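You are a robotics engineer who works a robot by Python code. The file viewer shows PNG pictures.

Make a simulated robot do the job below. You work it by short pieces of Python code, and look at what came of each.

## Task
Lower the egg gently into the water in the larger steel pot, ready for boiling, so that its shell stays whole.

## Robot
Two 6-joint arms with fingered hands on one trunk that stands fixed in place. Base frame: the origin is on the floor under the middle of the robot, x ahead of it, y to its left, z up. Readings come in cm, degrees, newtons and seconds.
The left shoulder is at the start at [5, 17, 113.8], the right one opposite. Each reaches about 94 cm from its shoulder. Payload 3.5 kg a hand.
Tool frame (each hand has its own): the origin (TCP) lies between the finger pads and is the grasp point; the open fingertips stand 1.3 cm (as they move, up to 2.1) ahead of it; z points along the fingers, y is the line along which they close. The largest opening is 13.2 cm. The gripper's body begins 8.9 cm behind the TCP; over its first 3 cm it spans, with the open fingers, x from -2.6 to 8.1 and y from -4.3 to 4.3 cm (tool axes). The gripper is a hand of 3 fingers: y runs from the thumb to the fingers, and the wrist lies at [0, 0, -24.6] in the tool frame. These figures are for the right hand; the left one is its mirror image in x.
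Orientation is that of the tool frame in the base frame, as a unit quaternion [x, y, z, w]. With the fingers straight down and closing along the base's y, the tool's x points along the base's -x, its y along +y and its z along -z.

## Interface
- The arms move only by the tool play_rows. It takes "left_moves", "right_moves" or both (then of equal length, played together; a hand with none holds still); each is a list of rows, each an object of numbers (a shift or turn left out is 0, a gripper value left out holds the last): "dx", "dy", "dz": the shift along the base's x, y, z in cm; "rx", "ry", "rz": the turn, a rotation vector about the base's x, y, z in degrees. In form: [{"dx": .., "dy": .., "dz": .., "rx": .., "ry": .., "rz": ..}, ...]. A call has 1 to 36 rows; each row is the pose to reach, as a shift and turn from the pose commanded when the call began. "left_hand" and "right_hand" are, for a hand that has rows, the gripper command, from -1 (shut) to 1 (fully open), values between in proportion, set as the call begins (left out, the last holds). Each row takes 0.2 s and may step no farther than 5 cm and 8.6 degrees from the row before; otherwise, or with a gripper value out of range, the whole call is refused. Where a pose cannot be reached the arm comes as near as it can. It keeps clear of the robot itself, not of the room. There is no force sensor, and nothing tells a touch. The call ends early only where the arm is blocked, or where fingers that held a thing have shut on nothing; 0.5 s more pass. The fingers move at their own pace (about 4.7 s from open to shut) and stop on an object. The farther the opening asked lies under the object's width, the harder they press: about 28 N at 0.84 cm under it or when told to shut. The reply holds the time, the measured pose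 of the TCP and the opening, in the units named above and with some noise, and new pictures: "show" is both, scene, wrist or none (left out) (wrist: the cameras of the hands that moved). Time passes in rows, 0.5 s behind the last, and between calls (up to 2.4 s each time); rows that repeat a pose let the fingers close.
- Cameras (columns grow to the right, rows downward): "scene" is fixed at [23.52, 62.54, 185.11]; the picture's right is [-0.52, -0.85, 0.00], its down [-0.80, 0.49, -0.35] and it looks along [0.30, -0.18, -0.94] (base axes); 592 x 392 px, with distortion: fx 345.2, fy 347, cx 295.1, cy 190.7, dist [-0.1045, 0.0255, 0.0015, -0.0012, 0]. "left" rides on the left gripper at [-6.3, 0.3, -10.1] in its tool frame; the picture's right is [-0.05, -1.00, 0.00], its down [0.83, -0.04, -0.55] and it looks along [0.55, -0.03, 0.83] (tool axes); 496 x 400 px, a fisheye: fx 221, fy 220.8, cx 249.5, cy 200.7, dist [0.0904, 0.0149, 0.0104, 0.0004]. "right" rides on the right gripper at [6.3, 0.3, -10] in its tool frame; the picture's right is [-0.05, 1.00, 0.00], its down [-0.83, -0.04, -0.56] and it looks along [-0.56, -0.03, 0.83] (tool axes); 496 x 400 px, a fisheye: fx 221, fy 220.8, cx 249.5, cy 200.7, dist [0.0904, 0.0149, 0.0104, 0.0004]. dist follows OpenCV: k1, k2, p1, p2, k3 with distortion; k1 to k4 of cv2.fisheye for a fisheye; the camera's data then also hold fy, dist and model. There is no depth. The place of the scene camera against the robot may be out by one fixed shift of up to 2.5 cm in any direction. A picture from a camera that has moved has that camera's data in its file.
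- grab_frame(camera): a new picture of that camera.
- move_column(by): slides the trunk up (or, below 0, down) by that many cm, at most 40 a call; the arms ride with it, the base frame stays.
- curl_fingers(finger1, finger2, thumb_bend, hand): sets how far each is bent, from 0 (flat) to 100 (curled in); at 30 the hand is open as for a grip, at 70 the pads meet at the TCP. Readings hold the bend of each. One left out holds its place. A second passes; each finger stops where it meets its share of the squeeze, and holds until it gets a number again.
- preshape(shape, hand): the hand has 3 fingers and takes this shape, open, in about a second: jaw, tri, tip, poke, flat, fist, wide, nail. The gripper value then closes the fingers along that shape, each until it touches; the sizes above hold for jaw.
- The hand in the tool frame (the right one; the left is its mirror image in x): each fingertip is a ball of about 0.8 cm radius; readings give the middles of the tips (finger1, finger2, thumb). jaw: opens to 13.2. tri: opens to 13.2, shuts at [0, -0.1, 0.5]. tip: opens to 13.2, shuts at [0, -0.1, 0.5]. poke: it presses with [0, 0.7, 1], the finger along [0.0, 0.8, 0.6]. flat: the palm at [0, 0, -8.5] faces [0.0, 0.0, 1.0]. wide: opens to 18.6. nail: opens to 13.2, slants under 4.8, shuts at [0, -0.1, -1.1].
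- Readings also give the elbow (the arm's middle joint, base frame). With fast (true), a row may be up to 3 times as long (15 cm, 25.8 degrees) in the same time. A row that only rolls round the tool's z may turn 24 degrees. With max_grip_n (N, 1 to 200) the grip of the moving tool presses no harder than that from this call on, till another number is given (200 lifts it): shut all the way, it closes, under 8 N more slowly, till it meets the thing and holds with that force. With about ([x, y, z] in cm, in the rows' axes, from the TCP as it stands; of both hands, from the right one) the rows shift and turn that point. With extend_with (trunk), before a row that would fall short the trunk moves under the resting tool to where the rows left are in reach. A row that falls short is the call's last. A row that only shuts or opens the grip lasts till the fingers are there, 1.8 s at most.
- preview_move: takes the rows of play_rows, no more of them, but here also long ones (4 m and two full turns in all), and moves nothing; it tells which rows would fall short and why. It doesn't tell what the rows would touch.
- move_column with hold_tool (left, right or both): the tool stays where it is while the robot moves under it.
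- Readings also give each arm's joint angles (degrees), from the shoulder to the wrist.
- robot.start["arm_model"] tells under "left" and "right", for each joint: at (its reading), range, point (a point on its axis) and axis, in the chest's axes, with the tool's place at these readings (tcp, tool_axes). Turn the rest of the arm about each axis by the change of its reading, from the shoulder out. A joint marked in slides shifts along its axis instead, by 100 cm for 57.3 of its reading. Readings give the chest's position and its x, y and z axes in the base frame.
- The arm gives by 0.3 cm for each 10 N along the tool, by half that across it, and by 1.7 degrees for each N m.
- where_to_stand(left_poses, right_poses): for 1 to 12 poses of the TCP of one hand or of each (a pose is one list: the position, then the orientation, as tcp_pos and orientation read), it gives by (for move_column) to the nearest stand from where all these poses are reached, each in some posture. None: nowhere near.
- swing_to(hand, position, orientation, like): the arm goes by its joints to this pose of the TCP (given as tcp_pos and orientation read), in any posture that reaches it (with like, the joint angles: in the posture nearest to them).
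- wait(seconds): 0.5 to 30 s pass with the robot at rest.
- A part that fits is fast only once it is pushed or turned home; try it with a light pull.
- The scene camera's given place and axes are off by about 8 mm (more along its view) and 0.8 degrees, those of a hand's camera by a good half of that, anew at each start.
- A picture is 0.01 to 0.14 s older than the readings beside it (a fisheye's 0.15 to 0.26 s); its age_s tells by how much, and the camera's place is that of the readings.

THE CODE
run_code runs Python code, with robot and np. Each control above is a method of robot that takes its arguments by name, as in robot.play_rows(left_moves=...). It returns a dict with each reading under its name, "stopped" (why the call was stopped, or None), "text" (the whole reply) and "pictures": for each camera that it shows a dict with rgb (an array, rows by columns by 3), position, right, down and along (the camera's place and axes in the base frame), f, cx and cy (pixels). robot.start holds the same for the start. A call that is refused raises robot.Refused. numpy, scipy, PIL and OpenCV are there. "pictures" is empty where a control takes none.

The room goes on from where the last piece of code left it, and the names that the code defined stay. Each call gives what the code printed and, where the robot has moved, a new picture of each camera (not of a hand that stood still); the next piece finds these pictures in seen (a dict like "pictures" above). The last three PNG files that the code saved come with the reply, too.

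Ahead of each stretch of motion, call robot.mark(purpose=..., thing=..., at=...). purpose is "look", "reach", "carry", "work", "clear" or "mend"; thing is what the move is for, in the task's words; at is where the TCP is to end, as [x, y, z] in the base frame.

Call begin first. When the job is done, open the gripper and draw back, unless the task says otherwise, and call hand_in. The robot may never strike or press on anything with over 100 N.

Request:
begin()

```text
The code runs in /workdir/runs/start0.
clock: 0.0
left_tcp_pos: [43.34, 51.23, 111.43]
left_orientation: [0.0, 1.0, 0.0, 0.0]
left_opening: 13.19
left_shape: jaw
left_bend: [30.0, 30.0, 30.0]
left_fingertips: [[-1.19, 7.3, 0.54], [1.2, 7.38, 0.49], [-0.06, -7.5, 0.37]]
left_joint angles: [41.8, 113.5, 0.0, 7.9, 0.0, -113.5, 48.2]
left_elbow: [36.19, 45.32, 132.05]
right_tcp_pos: [58.0, 5.39, 115.87]
right_orientation: [0.001, 1.0, -0.001, 0.0]
right_opening: 13.21
right_shape: jaw
right_bend: [30.0, 30.0, 30.0]
right_fingertips: [[1.16, 7.46, 0.46], [-1.26, 7.45, 0.51], [-0.02, -7.48, 0.47]]
right_joint angles: [-22.8, 114.9, 0.0, 12.3, 0.0, -114.9, -67.1]
right_elbow: [49.77, 1.85, 135.97]
trunk travel left (down, up): [-62.3, 8.7]
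chest position: [-0.02, 0.02, 113.7]
chest axes: [[1.0, 0.0, 0.0], [0.0, 1.0, -0.0007], [0.0, 0.0007, 1.0]]
at 0 s; pictures: scene, right, left
```

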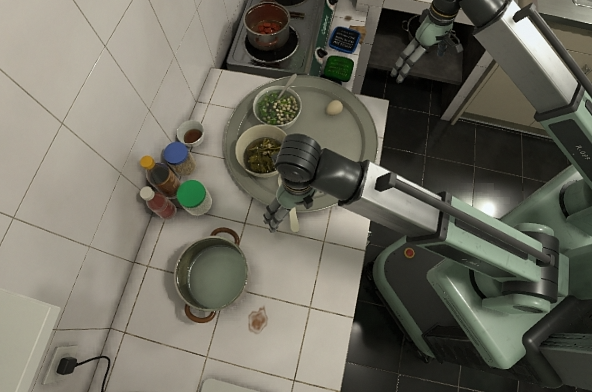

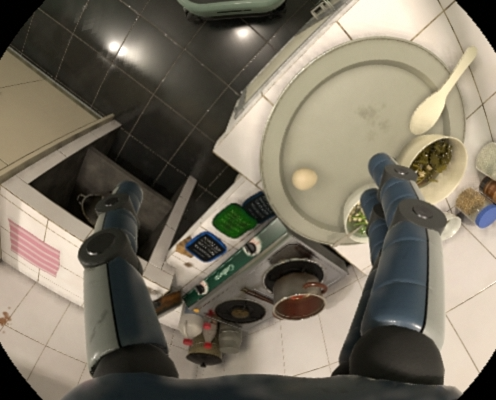

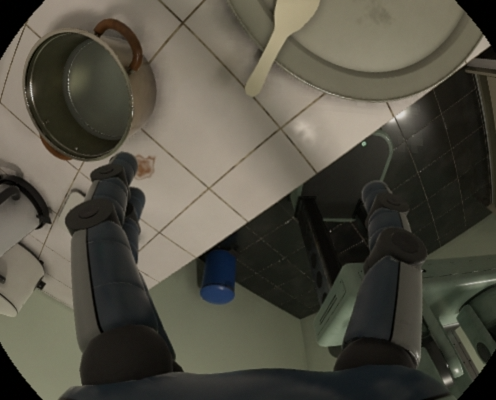

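```python
from PIL import Image
import cv2
print(robot.start.keys())
P=robot.start['pictures']
for k,v in P.items():
    print(k,{a:b for a,b in v.items() if a!='rgb'})
    im=Image.fromarray(v['rgb']); im.resize((im.width*3,im.height*3),Image.LANCZOS).save(f'{k}0.png')
print(robot.start['arm_model'])
```

```text
dict_keys(['stopped', 'text', 'clock', 'left_tcp_pos', 'left_orientation', 'left_opening', 'left_shape', 'left_bend', 'left_fingertips', 'left_joint angles', 'left_elbow', 'right_tcp_pos', 'right_orientation', 'right_opening', 'right_shape', 'right_bend', 'right_fingertips', 'right_joint angles', 'right_elbow', 'trunk travel left (down, up)', 'chest position', 'chest axes', 'pictures', 'arm_model'])
scene {'position': array([ 23.52,  62.54, 185.11]), 'right': array([-0.5237, -0.8519,  0.    ]), 'down': array([-0.7972,  0.49  , -0.3527]), 'along': array([ 0.3004, -0.1847, -0.9357]), 'f': 345.2, 'cx': 295.1, 'cy': 190.7, 'fy': 347.0, 'dist': array([-0.1045,  0.0255,  0.0015, -0.0012,  0.    ]), 'model': 'radial', 'age_s': 0.065}
right {'position': array([ 51.78,   5.76, 125.76]), 'right': array([0.0517, 0.9986, 0.002 ]), 'down': array([ 0.8305, -0.044 ,  0.5552]), 'along': array([ 0.5545, -0.0271, -0.8317]), 'f': 221.0, 'cx': 249.5, 'cy': 200.7, 'fy': 220.8, 'dist': array([0.0904, 0.0149, 0.0104, 0.0004]), 'model': 'fisheye', 'age_s': 0.212}
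left {'position': array([ 49.56,  51.53, 121.27]), 'right': array([ 0.0514, -0.9987,  0.0012]), 'down': array([-0.8304, -0.0422,  0.5556]), 'along': array([-0.5548, -0.0296, -0.8315]), 'f': 221.0, 'cx': 249.5, 'cy': 200.7, 'fy': 220.8, 'dist': array([0.0904, 0.0149, 0.0104, 0.0004]), 'model': 'fisheye', 'age_s': 0.223}
{'left': {'at': [41.81, 113.54, 0.01, 7.95, -0.02, -113.48, 48.18], 'range': [[-107.0, 107.0], [38.0, 138.0], [0.0, 0.0], [0.0, 16.0], [-164.0, 164.0], [-115.0, 115.0], [-172.0, 172.0]], 'point': [[5.0, 16.93, -12.92], [5.0, 16.93, 0.08], [25.49, 35.25, 12.08], [36.34, 44.95, 18.42], [36.34, 44.95, 18.42], [43.17, 51.06, 22.42], [43.18, 51.07, 15.92]], 'axis': [[0.0, -0.0007, 1.0], [0.6666, -0.7454, -0.0005], [0.0, 0.0, 0.0], [0.6833, 0.6109, 0.3999], [-0.6833, -0.6109, -0.3999], [0.6667, -0.7453, -0.0007], [-0.0007, -0.0016, 1.0]], 'slides': [False, False, False, True, False, False, False], 'tcp': [43.19, 51.09, -2.21], 'tool_axes': [[-1.0, 0.0001, -0.0007], [0.0001, 1.0, 0.0016], [0.0007, 0.0016, -1.0]]}, 'right': {'at': [-22.84, 114.94, 0.0, 12.26, 0.01, -114.88, -67.13], 'range': [[-107.0, 107.0], [38.0, 138.0], [0.0, 0.0], [0.0, 16.0], [-164.0, 164.0], [-115.0, 115.0], [-172.0, 172.0]], 'point': [[5.0, -17.07, -12.94], [5.0, -17.07, 0.06], [30.06, -6.52, 12.72], [49.61, 1.7, 22.59], [49.61, 1.7, 22.59], [57.97, 5.22, 26.8], [57.97, 5.23, 20.3]], 'axis': [[0.0, 0.0007, -1.0], [0.3882, -0.9216, -0.0006], [0.0, 0.0, 0.0], [0.8356, 0.3517, 0.4219], [0.8356, 0.3517, 0.4219], [0.3883, -0.9216, -0.0007], [0.001, 0.0012, -1.0]], 'slides': [False, False, False, True, False, False, False], 'tcp': [57.99, 5.25, 2.17], 'tool_axes': [[-1.0, 0.0003, -0.001], [0.0003, 1.0, 0.0012], [0.001, 0.0012, -1.0]]}}
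at 0 s; pictures: scene0.png, right0.png, left0.png
```

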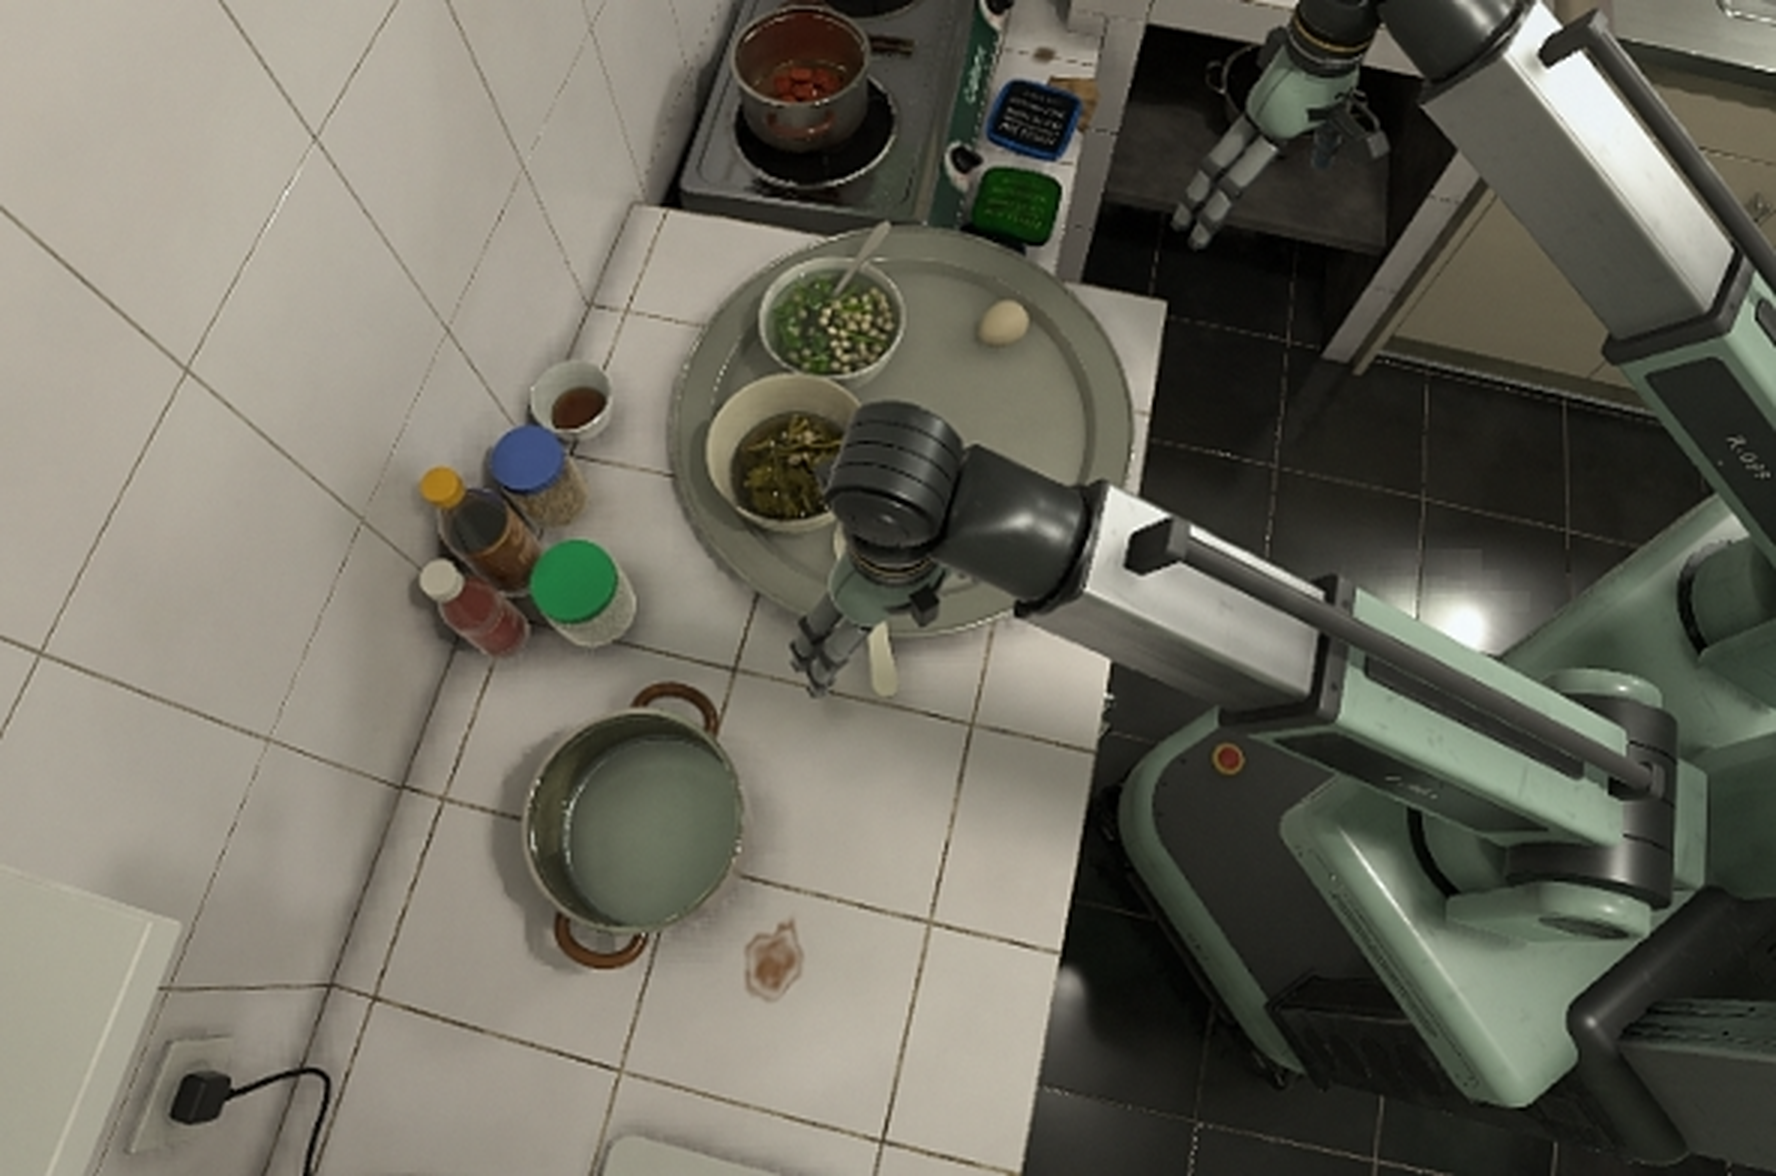

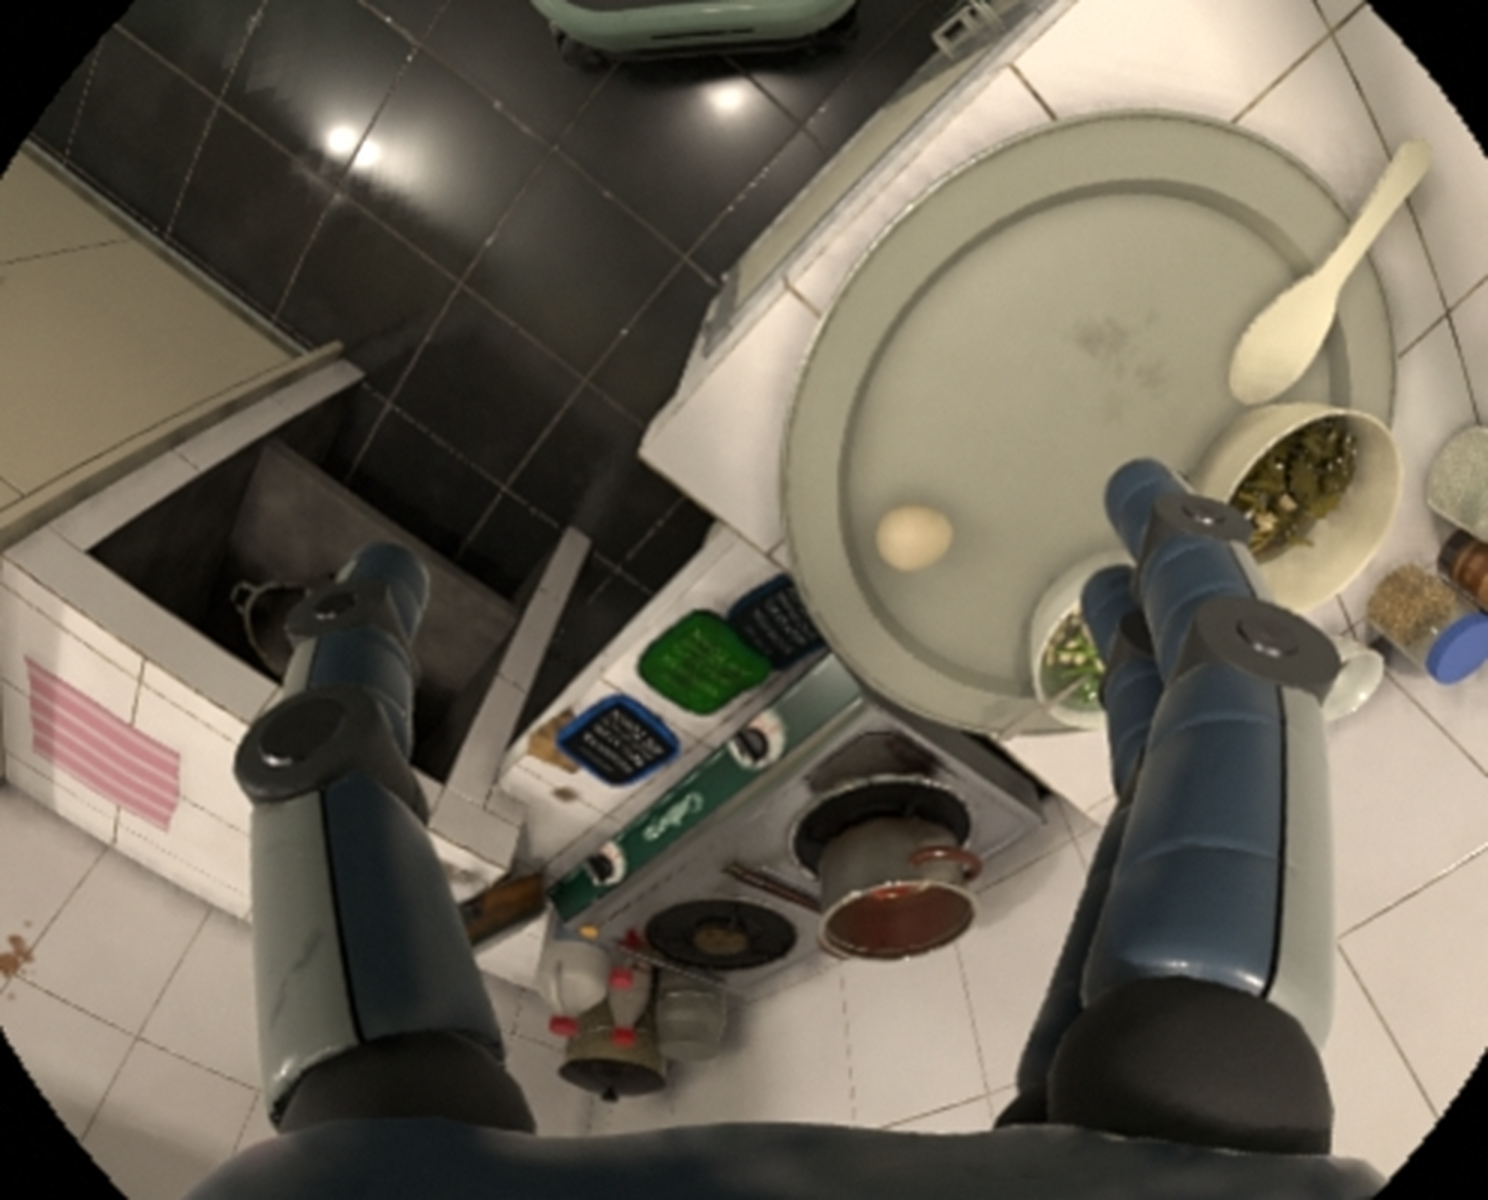

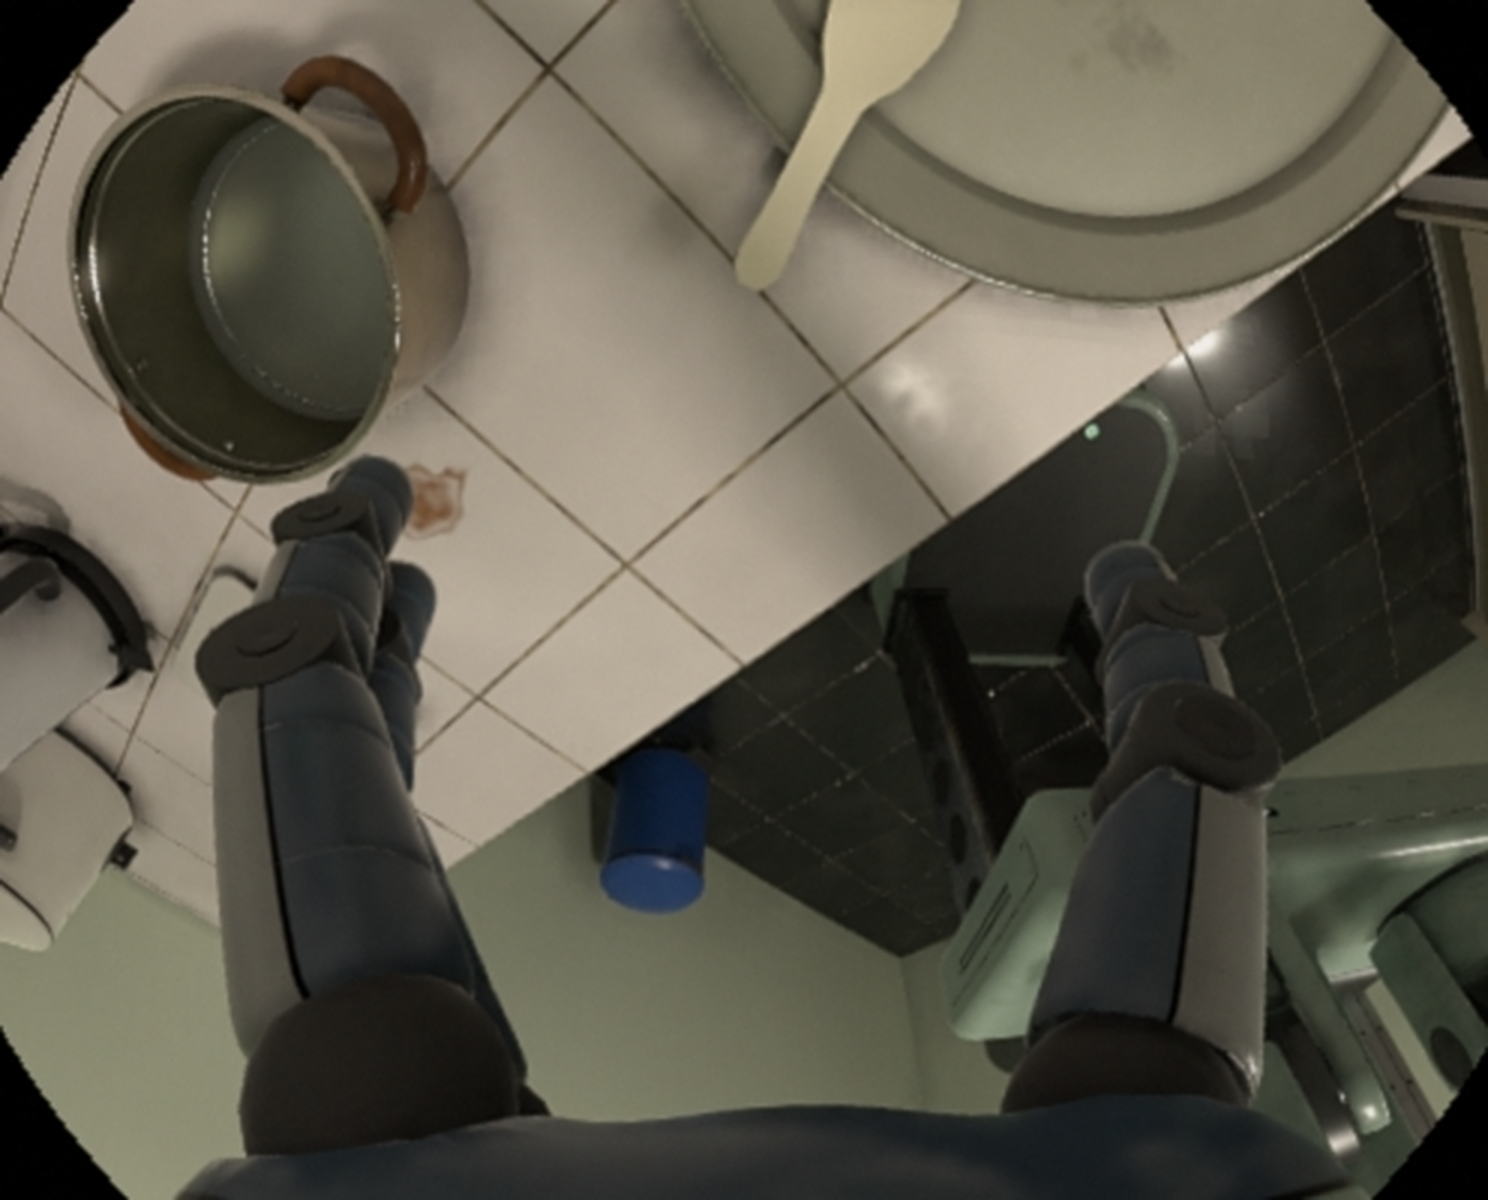

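```python
from scipy.spatial.transform import Rotation as Rot
from scipy.optimize import least_squares
np.set_printoptions(precision=2,suppress=True)
def Kof(c): return np.array([[c['f'],0,c['cx']],[0,c['fy'],c['cy']],[0,0,1.]])
def Rof(c):
    M=np.array([c['right'],c['down'],c['along']],float)
    U,_,V=np.linalg.svd(M); return U@V
def ray(c,uv):
    p=np.array(uv,float).reshape(-1,1,2)
    if c['model']=='fisheye': n=cv2.fisheye.undistortPoints(p,Kof(c),np.array(c['dist'],float))
    else: n=cv2.undistortPointsIter(p,Kof(c),np.array(c['dist'],float),None,None,(3,100,1e-9))
    n=n.reshape(-1,2); d=np.c_[n,np.ones(len(n))]@Rof(c)
    d/=np.linalg.norm(d,axis=1)[:,None]
    return d[0] if np.ndim(uv)==1 else d
def proj(c,X):
    X=np.array(X,float); q=(X.reshape(-1,3)-c['position'])@Rof(c).T
    if c['model']=='fisheye':
        r=np.hypot(q[:,0],q[:,1]); th=np.arctan2(r,q[:,2]); k=c['dist']
        td=th*(1+k[0]*th**2+k[1]*th**4+k[2]*th**6+k[3]*th**8)
        uv=np.c_[c['f']*td*q[:,0]/r+c['cx'],c['fy']*td*q[:,1]/r+c['cy']]
    else:
        uv=cv2.projectPoints(q,np.zeros(3),np.zeros(3),Kof(c),np.array(c['dist'],float))[0].reshape(-1,2)
    return uv[0] if X.ndim==1 else uv
def tri(obs):
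    A=np.zeros((3,3));b=np.zeros(3);L=[]
    for c,uv in obs:
        d=ray(c,uv);M=np.eye(3)-np.outer(d,d);A+=M;b+=M@c['position'];L.append((M,c['position']))
    X=np.linalg.solve(A,b)
    return X,[round(float(np.linalg.norm(M@(X-p))),2) for M,p in L]
def onz(c,uv,z):
    d=ray(c,uv); t=(z-c['position'][2])/d[...,2]
    return c['position']+d*(t[...,None] if d.ndim>1 else t)
u3=lambda x,y:((x+.5)/3-.5,(y+.5)/3-.5)
S,R0,L0=P['scene'],P['right'],P['left']
print('egg',tri([(S,u3(1003,323)),(R0,u3(914,537))]))
print('counter corner',tri([(S,u3(1166,301)),(R0,u3(640,453))]))
print('spoon end',tri([(S,u3(886,695)),(R0,u3(1421,140)),(L0,u3(750,289))]))
print('tile a',tri([(S,u3(973,724)),(L0,u3(841,385))]))
print('tile b',tri([(S,u3(930,922)),(L0,u3(626,566))]))
print('tile c',tri([(S,u3(735,671)),(L0,u3(549,67))]))
print('tile edge',tri([(S,u3(1096,750)),(L0,u3(949,520))]))
print('tile edge',tri([(S,u3(1060,951)),(L0,u3(745,664))]))
print('stain',tri([(S,u3(772,964)),(L0,u3(432,503))]))
def crop(c,box,s,name,pts=None):
    im=Image.fromarray(c['rgb']).crop(box); im=im.resize((im.width*s,im.height*s),Image.BICUBIC)
    a=np.array(im).copy()
    if pts is not None:
        for u,v in pts:
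            cv2.circle(a,(int(round((u-box[0]+.5)*s-.5)),int(round((v-box[1]+.5)*s-.5))),2,(255,0,0),-1)
    Image.fromarray(a).save(name)
crop(S,(160,215,270,335),9,'a.png');crop(L0,(10,10,170,170),7,'b.png');crop(S,(305,80,365,135),16,'c.png')
```

```text
egg (array([73.69, 16.03, 86.16]), [0.31, 0.31])
counter corner (array([66.5 , -1.81, 86.41]), [0.21, 0.21])
spoon end (array([44.84, 50.36, 85.09]), [0.83, 0.11, 0.89])
tile a (array([38.6 , 43.95, 79.71]), [1.15, 1.15])
tile b (array([24.72, 58.09, 80.56]), [1.1, 1.1])
tile c (array([55.47, 61.35, 84.44]), [0.6, 0.6])
tile edge (array([29.38, 34.6 , 79.01]), [1.29, 1.29])
tile edge (array([15.51, 48.93, 79.59]), [1.19, 1.19])
stain (array([29.36, 72.55, 80.43]), [0.65, 0.65])
at 0 s; pictures: a.png, b.png, c.png
```

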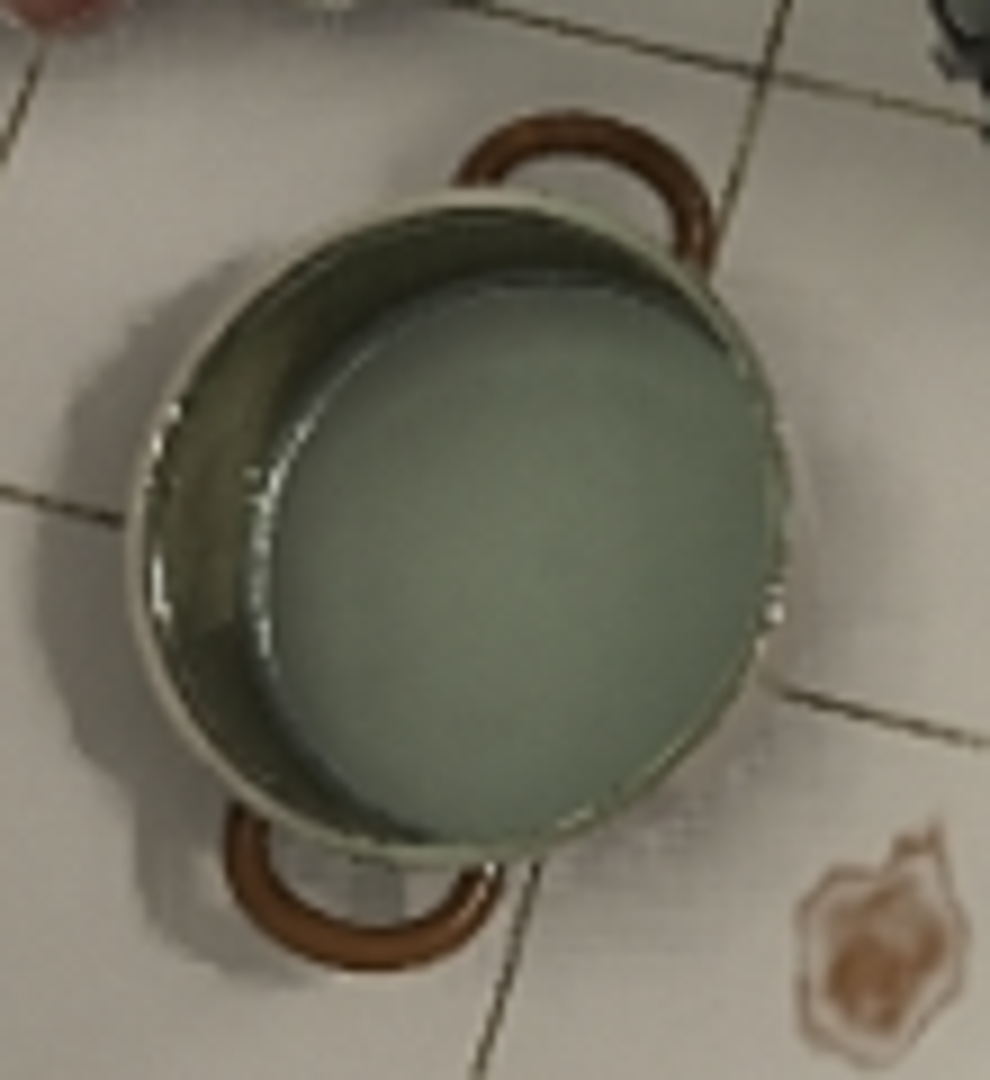

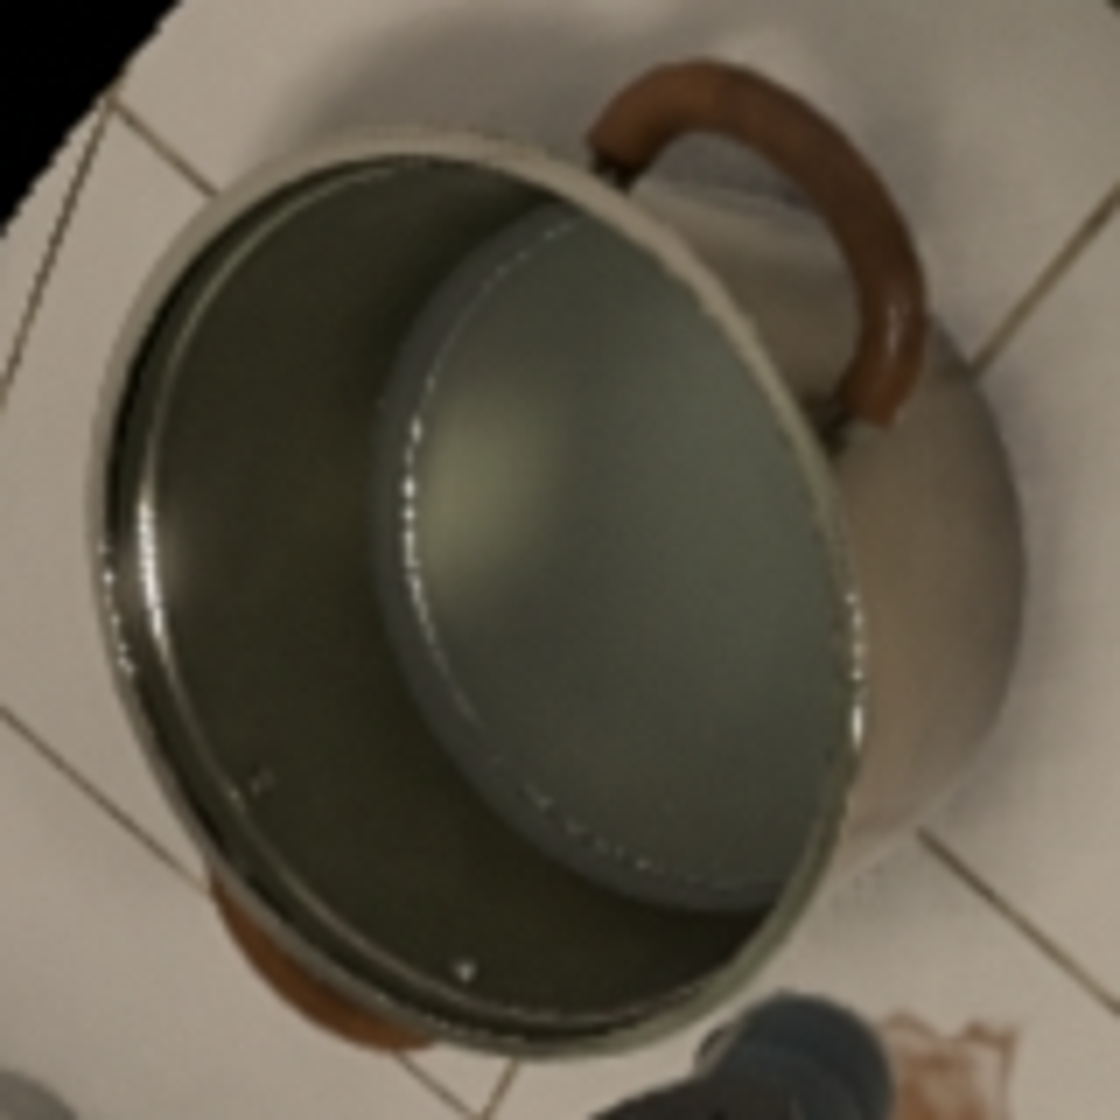

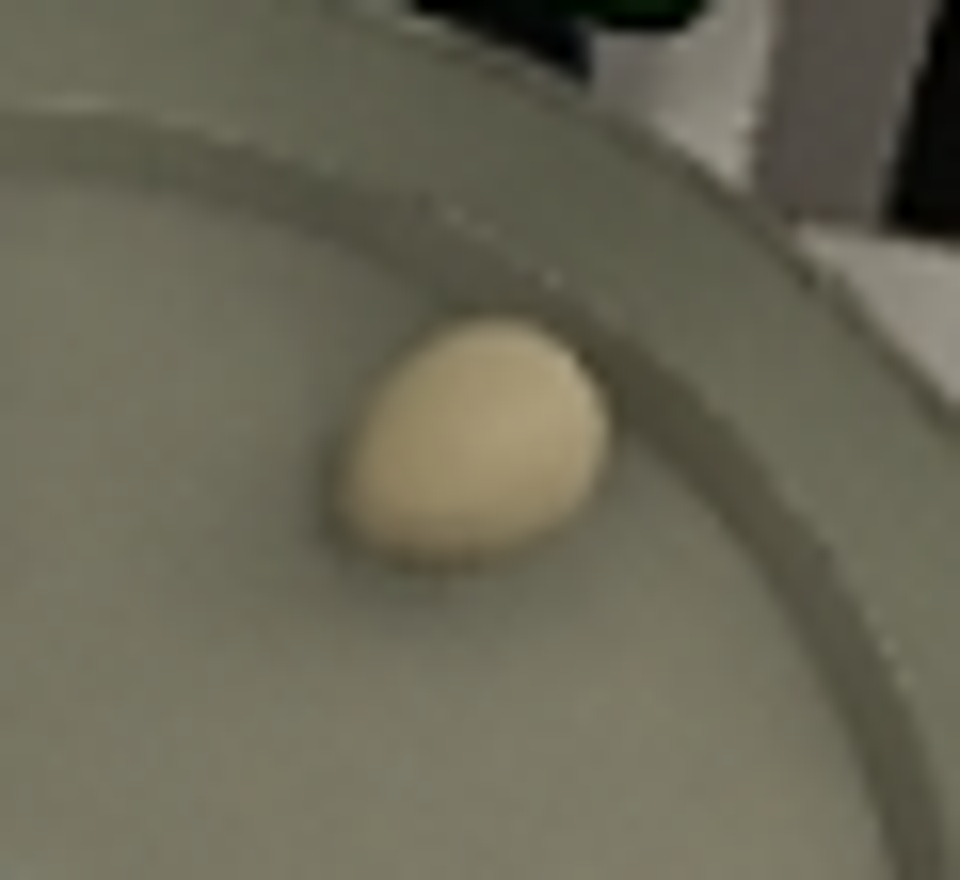

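```python
def grab(cam,n=4):
    fr=[]
    for i in range(n):
        r=robot.grab_frame(camera=cam); fr.append(r['pictures'][cam])
    c=dict(fr[-1]); c['rgb']=np.mean([f['rgb'].astype(float) for f in fr],0).round().astype(np.uint8)
    for k in ('position','right','down','along'): c[k]=np.mean([f[k] for f in fr],0)
    return c,r
S0,r=grab('scene');R0,r=grab('right');L0,r=grab('left')
print(r['text'])
def top(c,z,x0,x1,y0,y1,s):
    xs=np.arange(x1,x0,-1/s);ys=np.arange(y1,y0,-1/s)
    X,Y=np.meshgrid(xs,ys,indexing='ij')
    uv=proj(c,np.c_[X.ravel(),Y.ravel(),np.full(X.size,z)]).reshape(X.shape+(2,)).astype(np.float32)
    return cv2.remap(c['rgb'],uv[...,0],uv[...,1],cv2.INTER_CUBIC)
for n,c in (('a',S0),('b',R0),('c',L0)):
    Image.fromarray(top(c,84,0,110,-10,110,9)).save(n+'.png')
```

```text
taken
at 0 s; pictures: a.png, b.png, c.png
```

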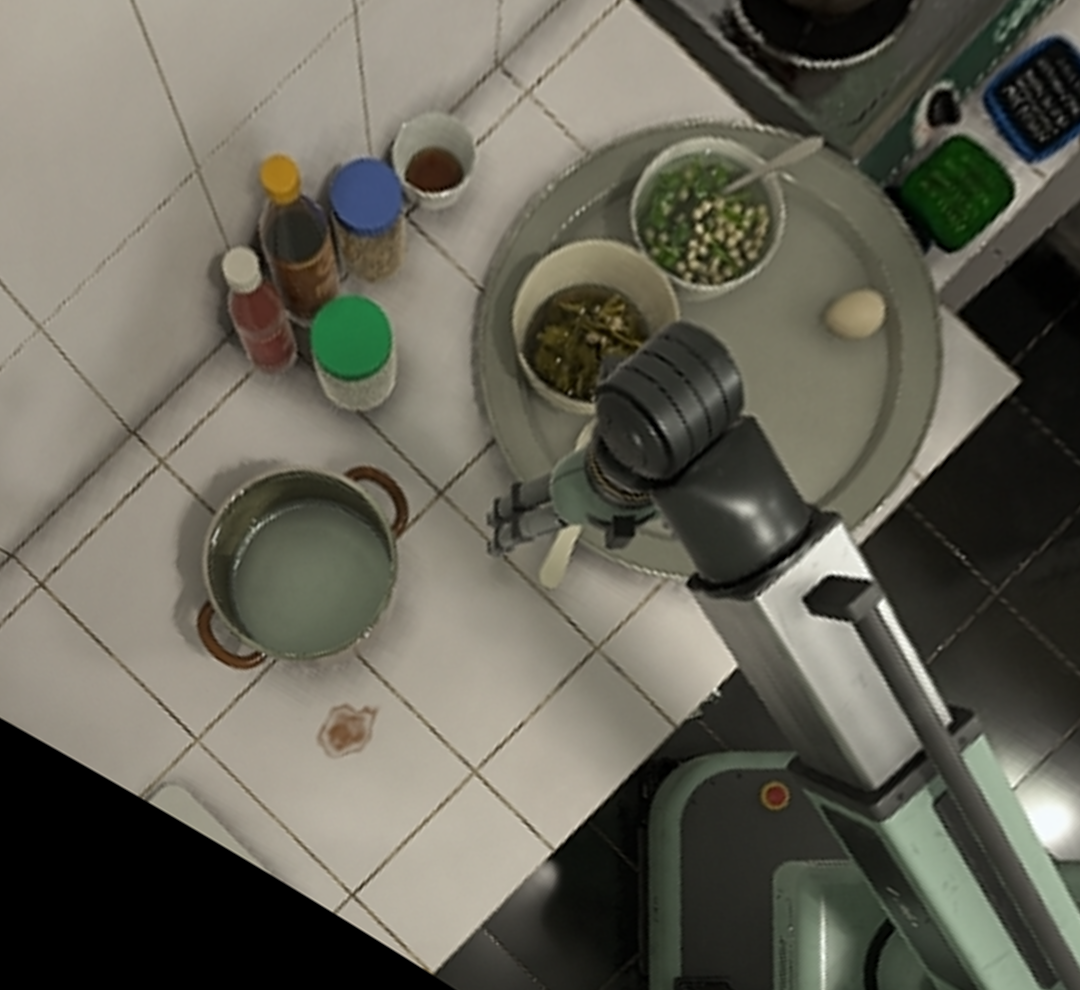

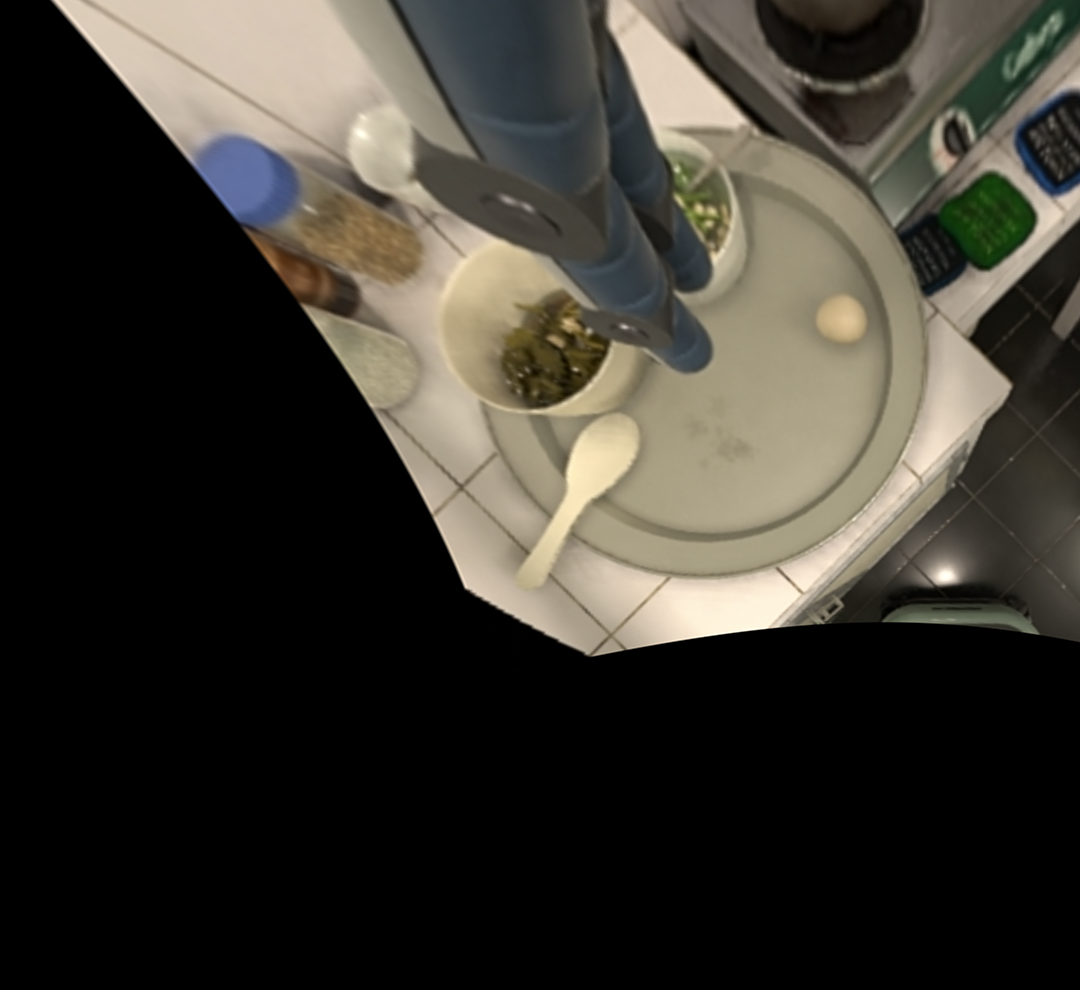

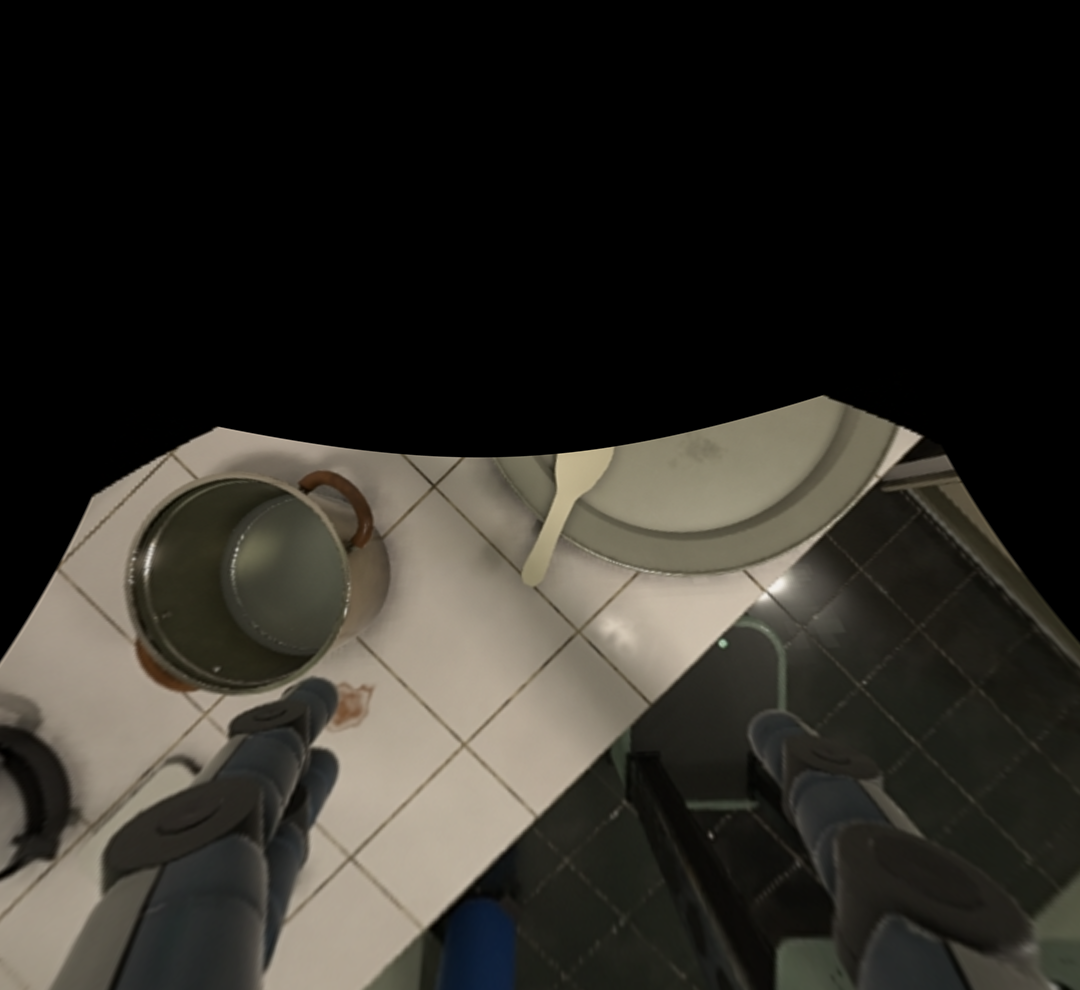

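```python
def t2p(c,px,py,z=84,x1=110,y1=110,s=9): return proj(c,[x1-py/s,y1-px/s,z])
cams={'S':S0,'R':R0,'L':L0}
T={'c':dict(S=(441,495),R=(461,487),L=(434,486)),'a':dict(S=(596,650),R=(610,635),L=(578,632)),
'b':dict(S=(473,772),L=(465,745)),'d':dict(S=(351,894),L=(350,857)),'e':dict(S=(197,739),L=(206,713)),
'ea':dict(S=(676,728),L=(651,702)),'eb':dict(S=(553,850),L=(537,816)),'ed':dict(S=(433,973),L=(423,929)),
'corner':dict(S=(1021,381),R=(1013,385)),'e1':dict(R=(803,593),L=(764,591)),'e2':dict(S=(921,481),R=(920,479))}
OBS={k:{n:t2p(cams[n],*p) for n,p in v.items()} for k,v in T.items()}
FREE={'egg':dict(S=u3(1003,323),R=u3(914,537)),'spoon':dict(S=t2p(S0,548,588),R=t2p(R0,526,588),L=t2p(L0,529,585)),
'stain':dict(R=t2p(R0,732,447),L=t2p(L0,703,448))}
grp={'S':0,'R':1,'L':2}
def adj(c,p):
    d=dict(c);M=Rof(c); d['position']=c['position']+p[:3]@M
    M2=Rot.from_rotvec(np.radians(p[3:])).as_matrix()@M
    d['right'],d['down'],d['along']=M2; return d
def BA():
    ks=list(OBS);kf=list(FREE)
    x0=np.r_[np.zeros(18),83,np.concatenate([onz(cams[list(OBS[k])[0]],list(OBS[k].values())[0],83)[:2] for k in ks]),np.concatenate([tri([(cams[n],uv) for n,uv in FREE[k].items()])[0] for k in kf])]
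    sig=np.r_[[1.4]*3,[.6]*3,([.3]*3+[.35]*3)*2]
    def unp(x):
        cc={n:adj(c,x[6*grp[n[0]]:6*grp[n[0]]+6]) for n,c in cams.items()}
        pts={k:np.r_[x[19+2*i:21+2*i],x[18]] for i,k in enumerate(ks)}
        o=19+2*len(ks); pts.update({k:x[o+3*i:o+3*i+3] for i,k in enumerate(kf)})
        return cc,pts
    def res(x):
        cc,pts=unp(x); r=[x[:18]/sig]
        for k,v in {**OBS,**FREE}.items():
            for n,uv in v.items(): r.append((proj(cc[n],pts[k])-uv)/.5)
        return np.concatenate(r)
    s=least_squares(res,x0,loss='soft_l1',f_scale=2); cc,pts=unp(s.x)
    cov=np.linalg.inv(s.jac.T@s.jac)
    print('cam',s.x[:18].reshape(3,6),'z',s.x[18],'+-',cov[18,18]**.5,'rms',np.sqrt(np.mean(s.fun[18:]**2))*.5)
    return cc,pts,s.x[:18].reshape(3,6),s.x[18]
cc,pts,CP,ZC=BA()
for k,v in pts.items(): print(k,v)
def cp(box,s,l): return np.array([((x+.5)/s-.5+box[0],(y+.5)/s-.5+box[1]) for x,y in l])
rimS=cp((160,215),9,[(490,186),(380,205),(270,270),(180,375),(135,480),(128,570),(160,700),(240,805),(340,855),(440,868),(560,845),(680,770),(760,665),(792,550),(782,420),(720,290),(610,210)])
rimL=cp((10,10),7,[(420,130),(300,152),(200,215),(120,330),(88,470),(98,630),(150,780),(240,910),(360,1010),(500,1058),(620,1050),(740,985),(825,860),(865,700),(850,520),(790,375),(680,245),(550,158)])
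def fitc(obs,x0,fix=None):
    def res(x):
        x=x.copy()
        if fix:
            for i,v in fix.items(): x[i]=v
        return np.concatenate([np.linalg.norm(onz(c,uv,x[2])[:,:2]-x[:2],axis=1)-x[3] for c,uv in obs])
    s=least_squares(res,np.array(x0,float)); x=s.x
    if fix:
        for i,v in fix.items(): x[i]=v
    return x,np.std(s.fun)
rim,e=fitc([(cc['S'],rimS),(cc['L'],rimL)],[45,75,95,10]);print('rim',rim,e)
watL=cp((10,10),7,[(560,200),(470,255),(400,350),(370,480),(378,610),(430,735),(520,835),(640,898),(750,910)])
botL=cp((10,10),7,[(560,228),(490,280),(432,380),(408,490),(415,590),(470,720),(545,802),(645,863),(735,885)])
print('water',fitc([(cc['L'],watL)],[45,75,85,9],{0:rim[0],1:rim[1]}))
print('bot',fitc([(cc['L'],botL)],[45,75,85,9],{0:rim[0],1:rim[1]}))
```

```text
cam [[-1.14  0.57  0.49  0.2   0.19 -0.41]
 [-0.04 -0.02  0.13  0.11  0.36  0.28]
 [ 0.    0.14 -0.09  0.26 -0.23 -0.1 ]] z 79.9157484688634 +- 0.543944547872782 rms 0.21501473084074701
c [56.4  62.72 79.92]
a [38.44 44.93 79.92]
b [24.43 58.98 79.92]
d [10.53 73.18 79.92]
e [28.44 90.85 79.92]
ea [29.59 35.81 79.92]
eb [15.51 49.98 79.92]
ed [ 1.47 63.97 79.92]
corner [68.85 -3.77 79.92]
e1 [43.51 21.76 79.92]
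e2 [57.41  7.59 79.92]
egg [75.17 16.43 82.88]
spoon [44.75 51.   83.68]
stain [61.01 29.88 80.75]
rim [45.82 77.15 91.48  9.99] 0.09891158039102131
water (array([45.82, 77.15, 82.87,  9.28]), np.float64(0.05234687693402313))
bot (array([45.82, 77.15, 81.48,  9.  ]), np.float64(0.09379738652184363))
at 0 s; pictures: none, as the robot has not moved
```

```python
from scipy.ndimage import map_coordinates, gaussian_filter
def outline(c,uv0,rmin,rmax,n=36,skip=None):
    a=c['rgb'].astype(float); g=gaussian_filter(a[...,0]-0.5*a[...,1]-0.5*a[...,2]+0.6*(a[...,0]-a[...,1]),0.5)
    out=[]
    for t in np.linspace(0,2*np.pi,n,endpoint=False):
        rs=np.arange(rmin,rmax,.1); u=uv0[0]+rs*np.cos(t);v=uv0[1]+rs*np.sin(t)
        p=map_coordinates(g,[v,u],order=3); i=np.argmin(np.gradient(p)); out.append((u[i],v[i]))
    return np.array(out)
eS=outline(S0,u3(1003,323),4,13);eR=outline(R0,u3(914,537),6,18)
crop(S0,(315,88,355,128),20,'a.png',eS);crop(R0,(280,155,330,205),16,'b.png',eR)
def eggres(x,c,uv):
    d=ray(c,uv); ax=np.array([np.cos(x[5]),np.sin(x[5]),0])
    A=np.eye(3)/x[3]+np.outer(ax,ax)*(1/x[4]-1/x[3])
    o=A@(c['position']-x[:3]); dd=d@A; dd/=np.linalg.norm(dd,axis=1)[:,None]
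    return (np.linalg.norm(np.cross(dd,o),axis=1)-1)*x[3]
s=least_squares(lambda x:np.r_[eggres(x,cc['S'],eS),eggres(x,cc['R'],eR)],[75.2,16.4,82.9,2.2,2.8,1.7],loss='soft_l1',f_scale=.1)
print(s.x[:5],np.degrees(s.x[5]),np.std(s.fun))
p2S=np.array([u3(*p) for p in [(800,4),(745,25),(731,60),(750,95),(800,108),(850,85),(872,50),(850,15)]])
p2R=np.array([u3(*p) for p in [(822,930),(850,893),(910,880),(960,888),(977,912),(950,945),(890,960),(840,950)]])
print('other pot',fitc([(cc['S'],p2S),(cc['R'],p2R)],[120,20,80,8]))
```

```text
[75.16 16.35 82.86  2.32  2.86] 93.3763236248176 0.10519579027687181
other pot (array([118.11,  18.27,  89.61,   8.73]), np.float64(0.28232739763224884))
at 0 s; pictures: a.png, b.png
```

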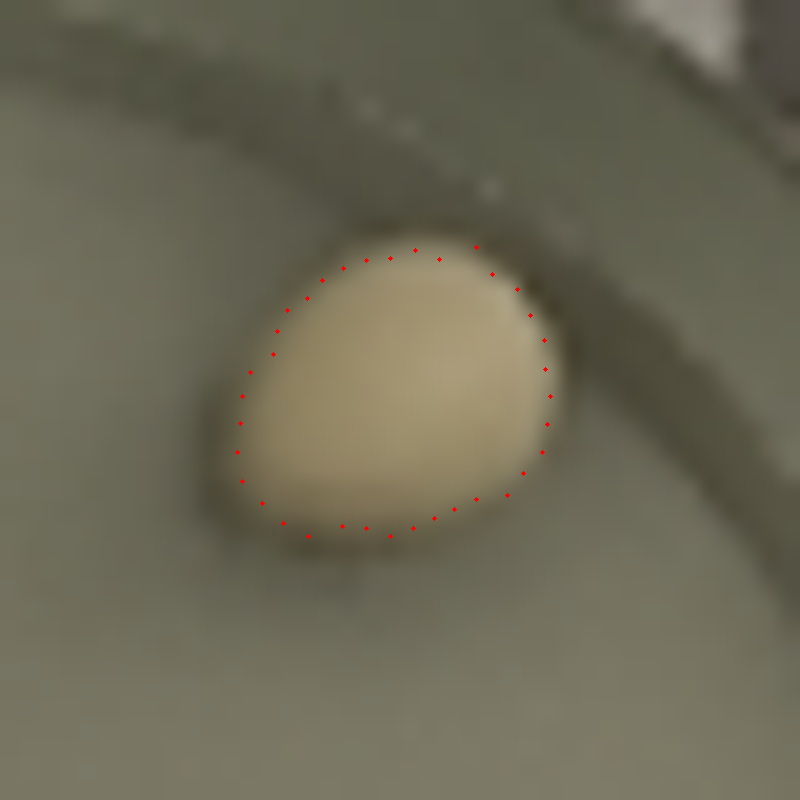

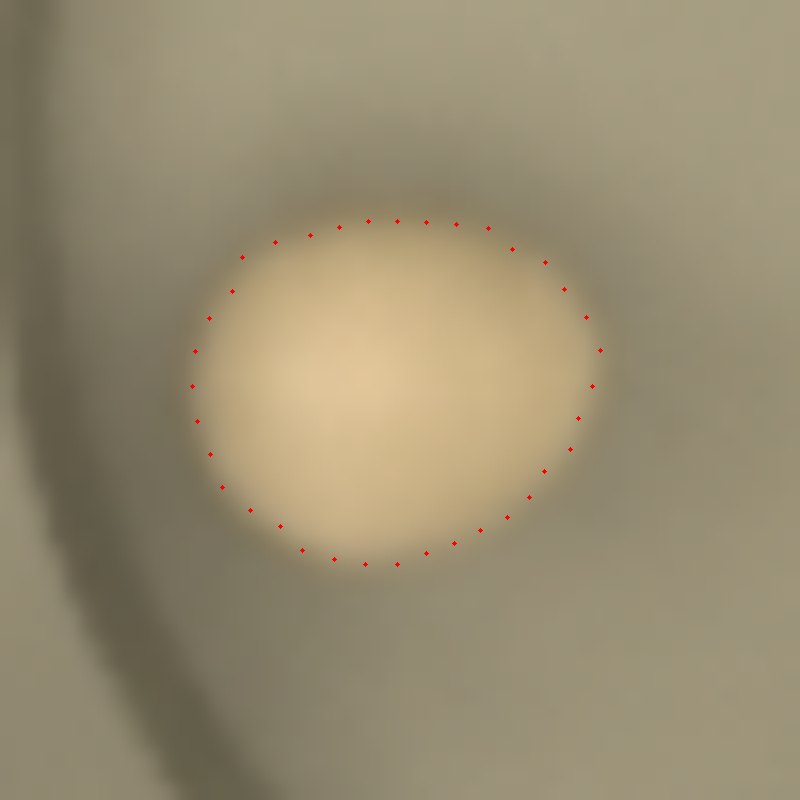

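```python
DOWN=Rot.from_quat([0,1,0,0])
def ori(yaw,tilt,az):
    a=np.radians(az); return Rot.from_rotvec(np.radians(tilt)*np.array([np.sin(a),-np.cos(a),0]))*Rot.from_euler('z',yaw,degrees=True)*DOWN
CMD={'left':[np.array(robot.start['left_tcp_pos']),Rot.from_quat(robot.start['left_orientation'])],
     'right':[np.array(robot.start['right_tcp_pos']),Rot.from_quat(robot.start['right_orientation'])]}
def ease(n):
    t=np.arange(1,n+1)/n; return (1-np.cos(np.pi*t))/2
def bez(Pp,t):
    Pp=[np.array(p,float) for p in Pp]
    while len(Pp)>1: Pp=[a*(1-t)+b*t for a,b in zip(Pp[:-1],Pp[1:])]
    return Pp[0]
def torows(h,poses):
    p0,r0=CMD[h]; out=[]
    for p,r in poses:
        v=np.r_[p-p0,(r*r0.inv()).as_rotvec(degrees=True)]
        out.append(dict(zip(('dx','dy','dz','rx','ry','rz'),[round(float(a),3) for a in v])))
    return out
def path(h,ctrl,r1,n):
    p0,r0=CMD[h]; dv=(r1*r0.inv()).as_rotvec()
    return [(bez([p0]+ctrl,t),Rot.from_rotvec(dv*t)*r0) for t in ease(n)]
RG=ori(-82,5,0); print(RG.as_matrix())
EGG=np.array([75.16,16.35,82.86])
hov=EGG-RG.apply([0,0,1])*10.5
pl=path('left',[[68,37,106],hov],RG,20)
pr=path('right',[[62,-12,115.6]],CMD['right'][1],11); pr+= [pr[-1]]*9
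print(hov,max(np.linalg.norm(a[0]-b[0]) for a,b in zip(pl[:-1],pl[1:])))
print(robot.preview_move(left_moves=torows('left',pl),right_moves=torows('right',pr))['text'])
RP=ori(-82+56,5,56)
print(robot.where_to_stand(left_poses=[list(map(float,np.r_[EGG+[0,0,1],RG.as_quat()])),list(map(float,np.r_[45,76,83.5,RP.as_quat()])),list(map(float,np.r_[45,76,99,RP.as_quat()]))])['text'])
```

```text
[[-0.14  0.99  0.09]
 [ 0.99  0.14  0.  ]
 [-0.01  0.09 -1.  ]]
[74.24 16.35 93.32] 3.9387669299275068
every row is in reach
left fingertips at the last pose, as now bent (base frame): [[81.6, 16.1, 93.5], [81.3, 18.5, 93.5], [66.7, 15.2, 92.3]]
right fingertips at the last pose, as now bent (base frame): [[60.8, -4.7, 115.1], [63.2, -4.7, 115.1], [62.0, -19.6, 115.2]]
by: None
at 0 s; pictures: scene
```

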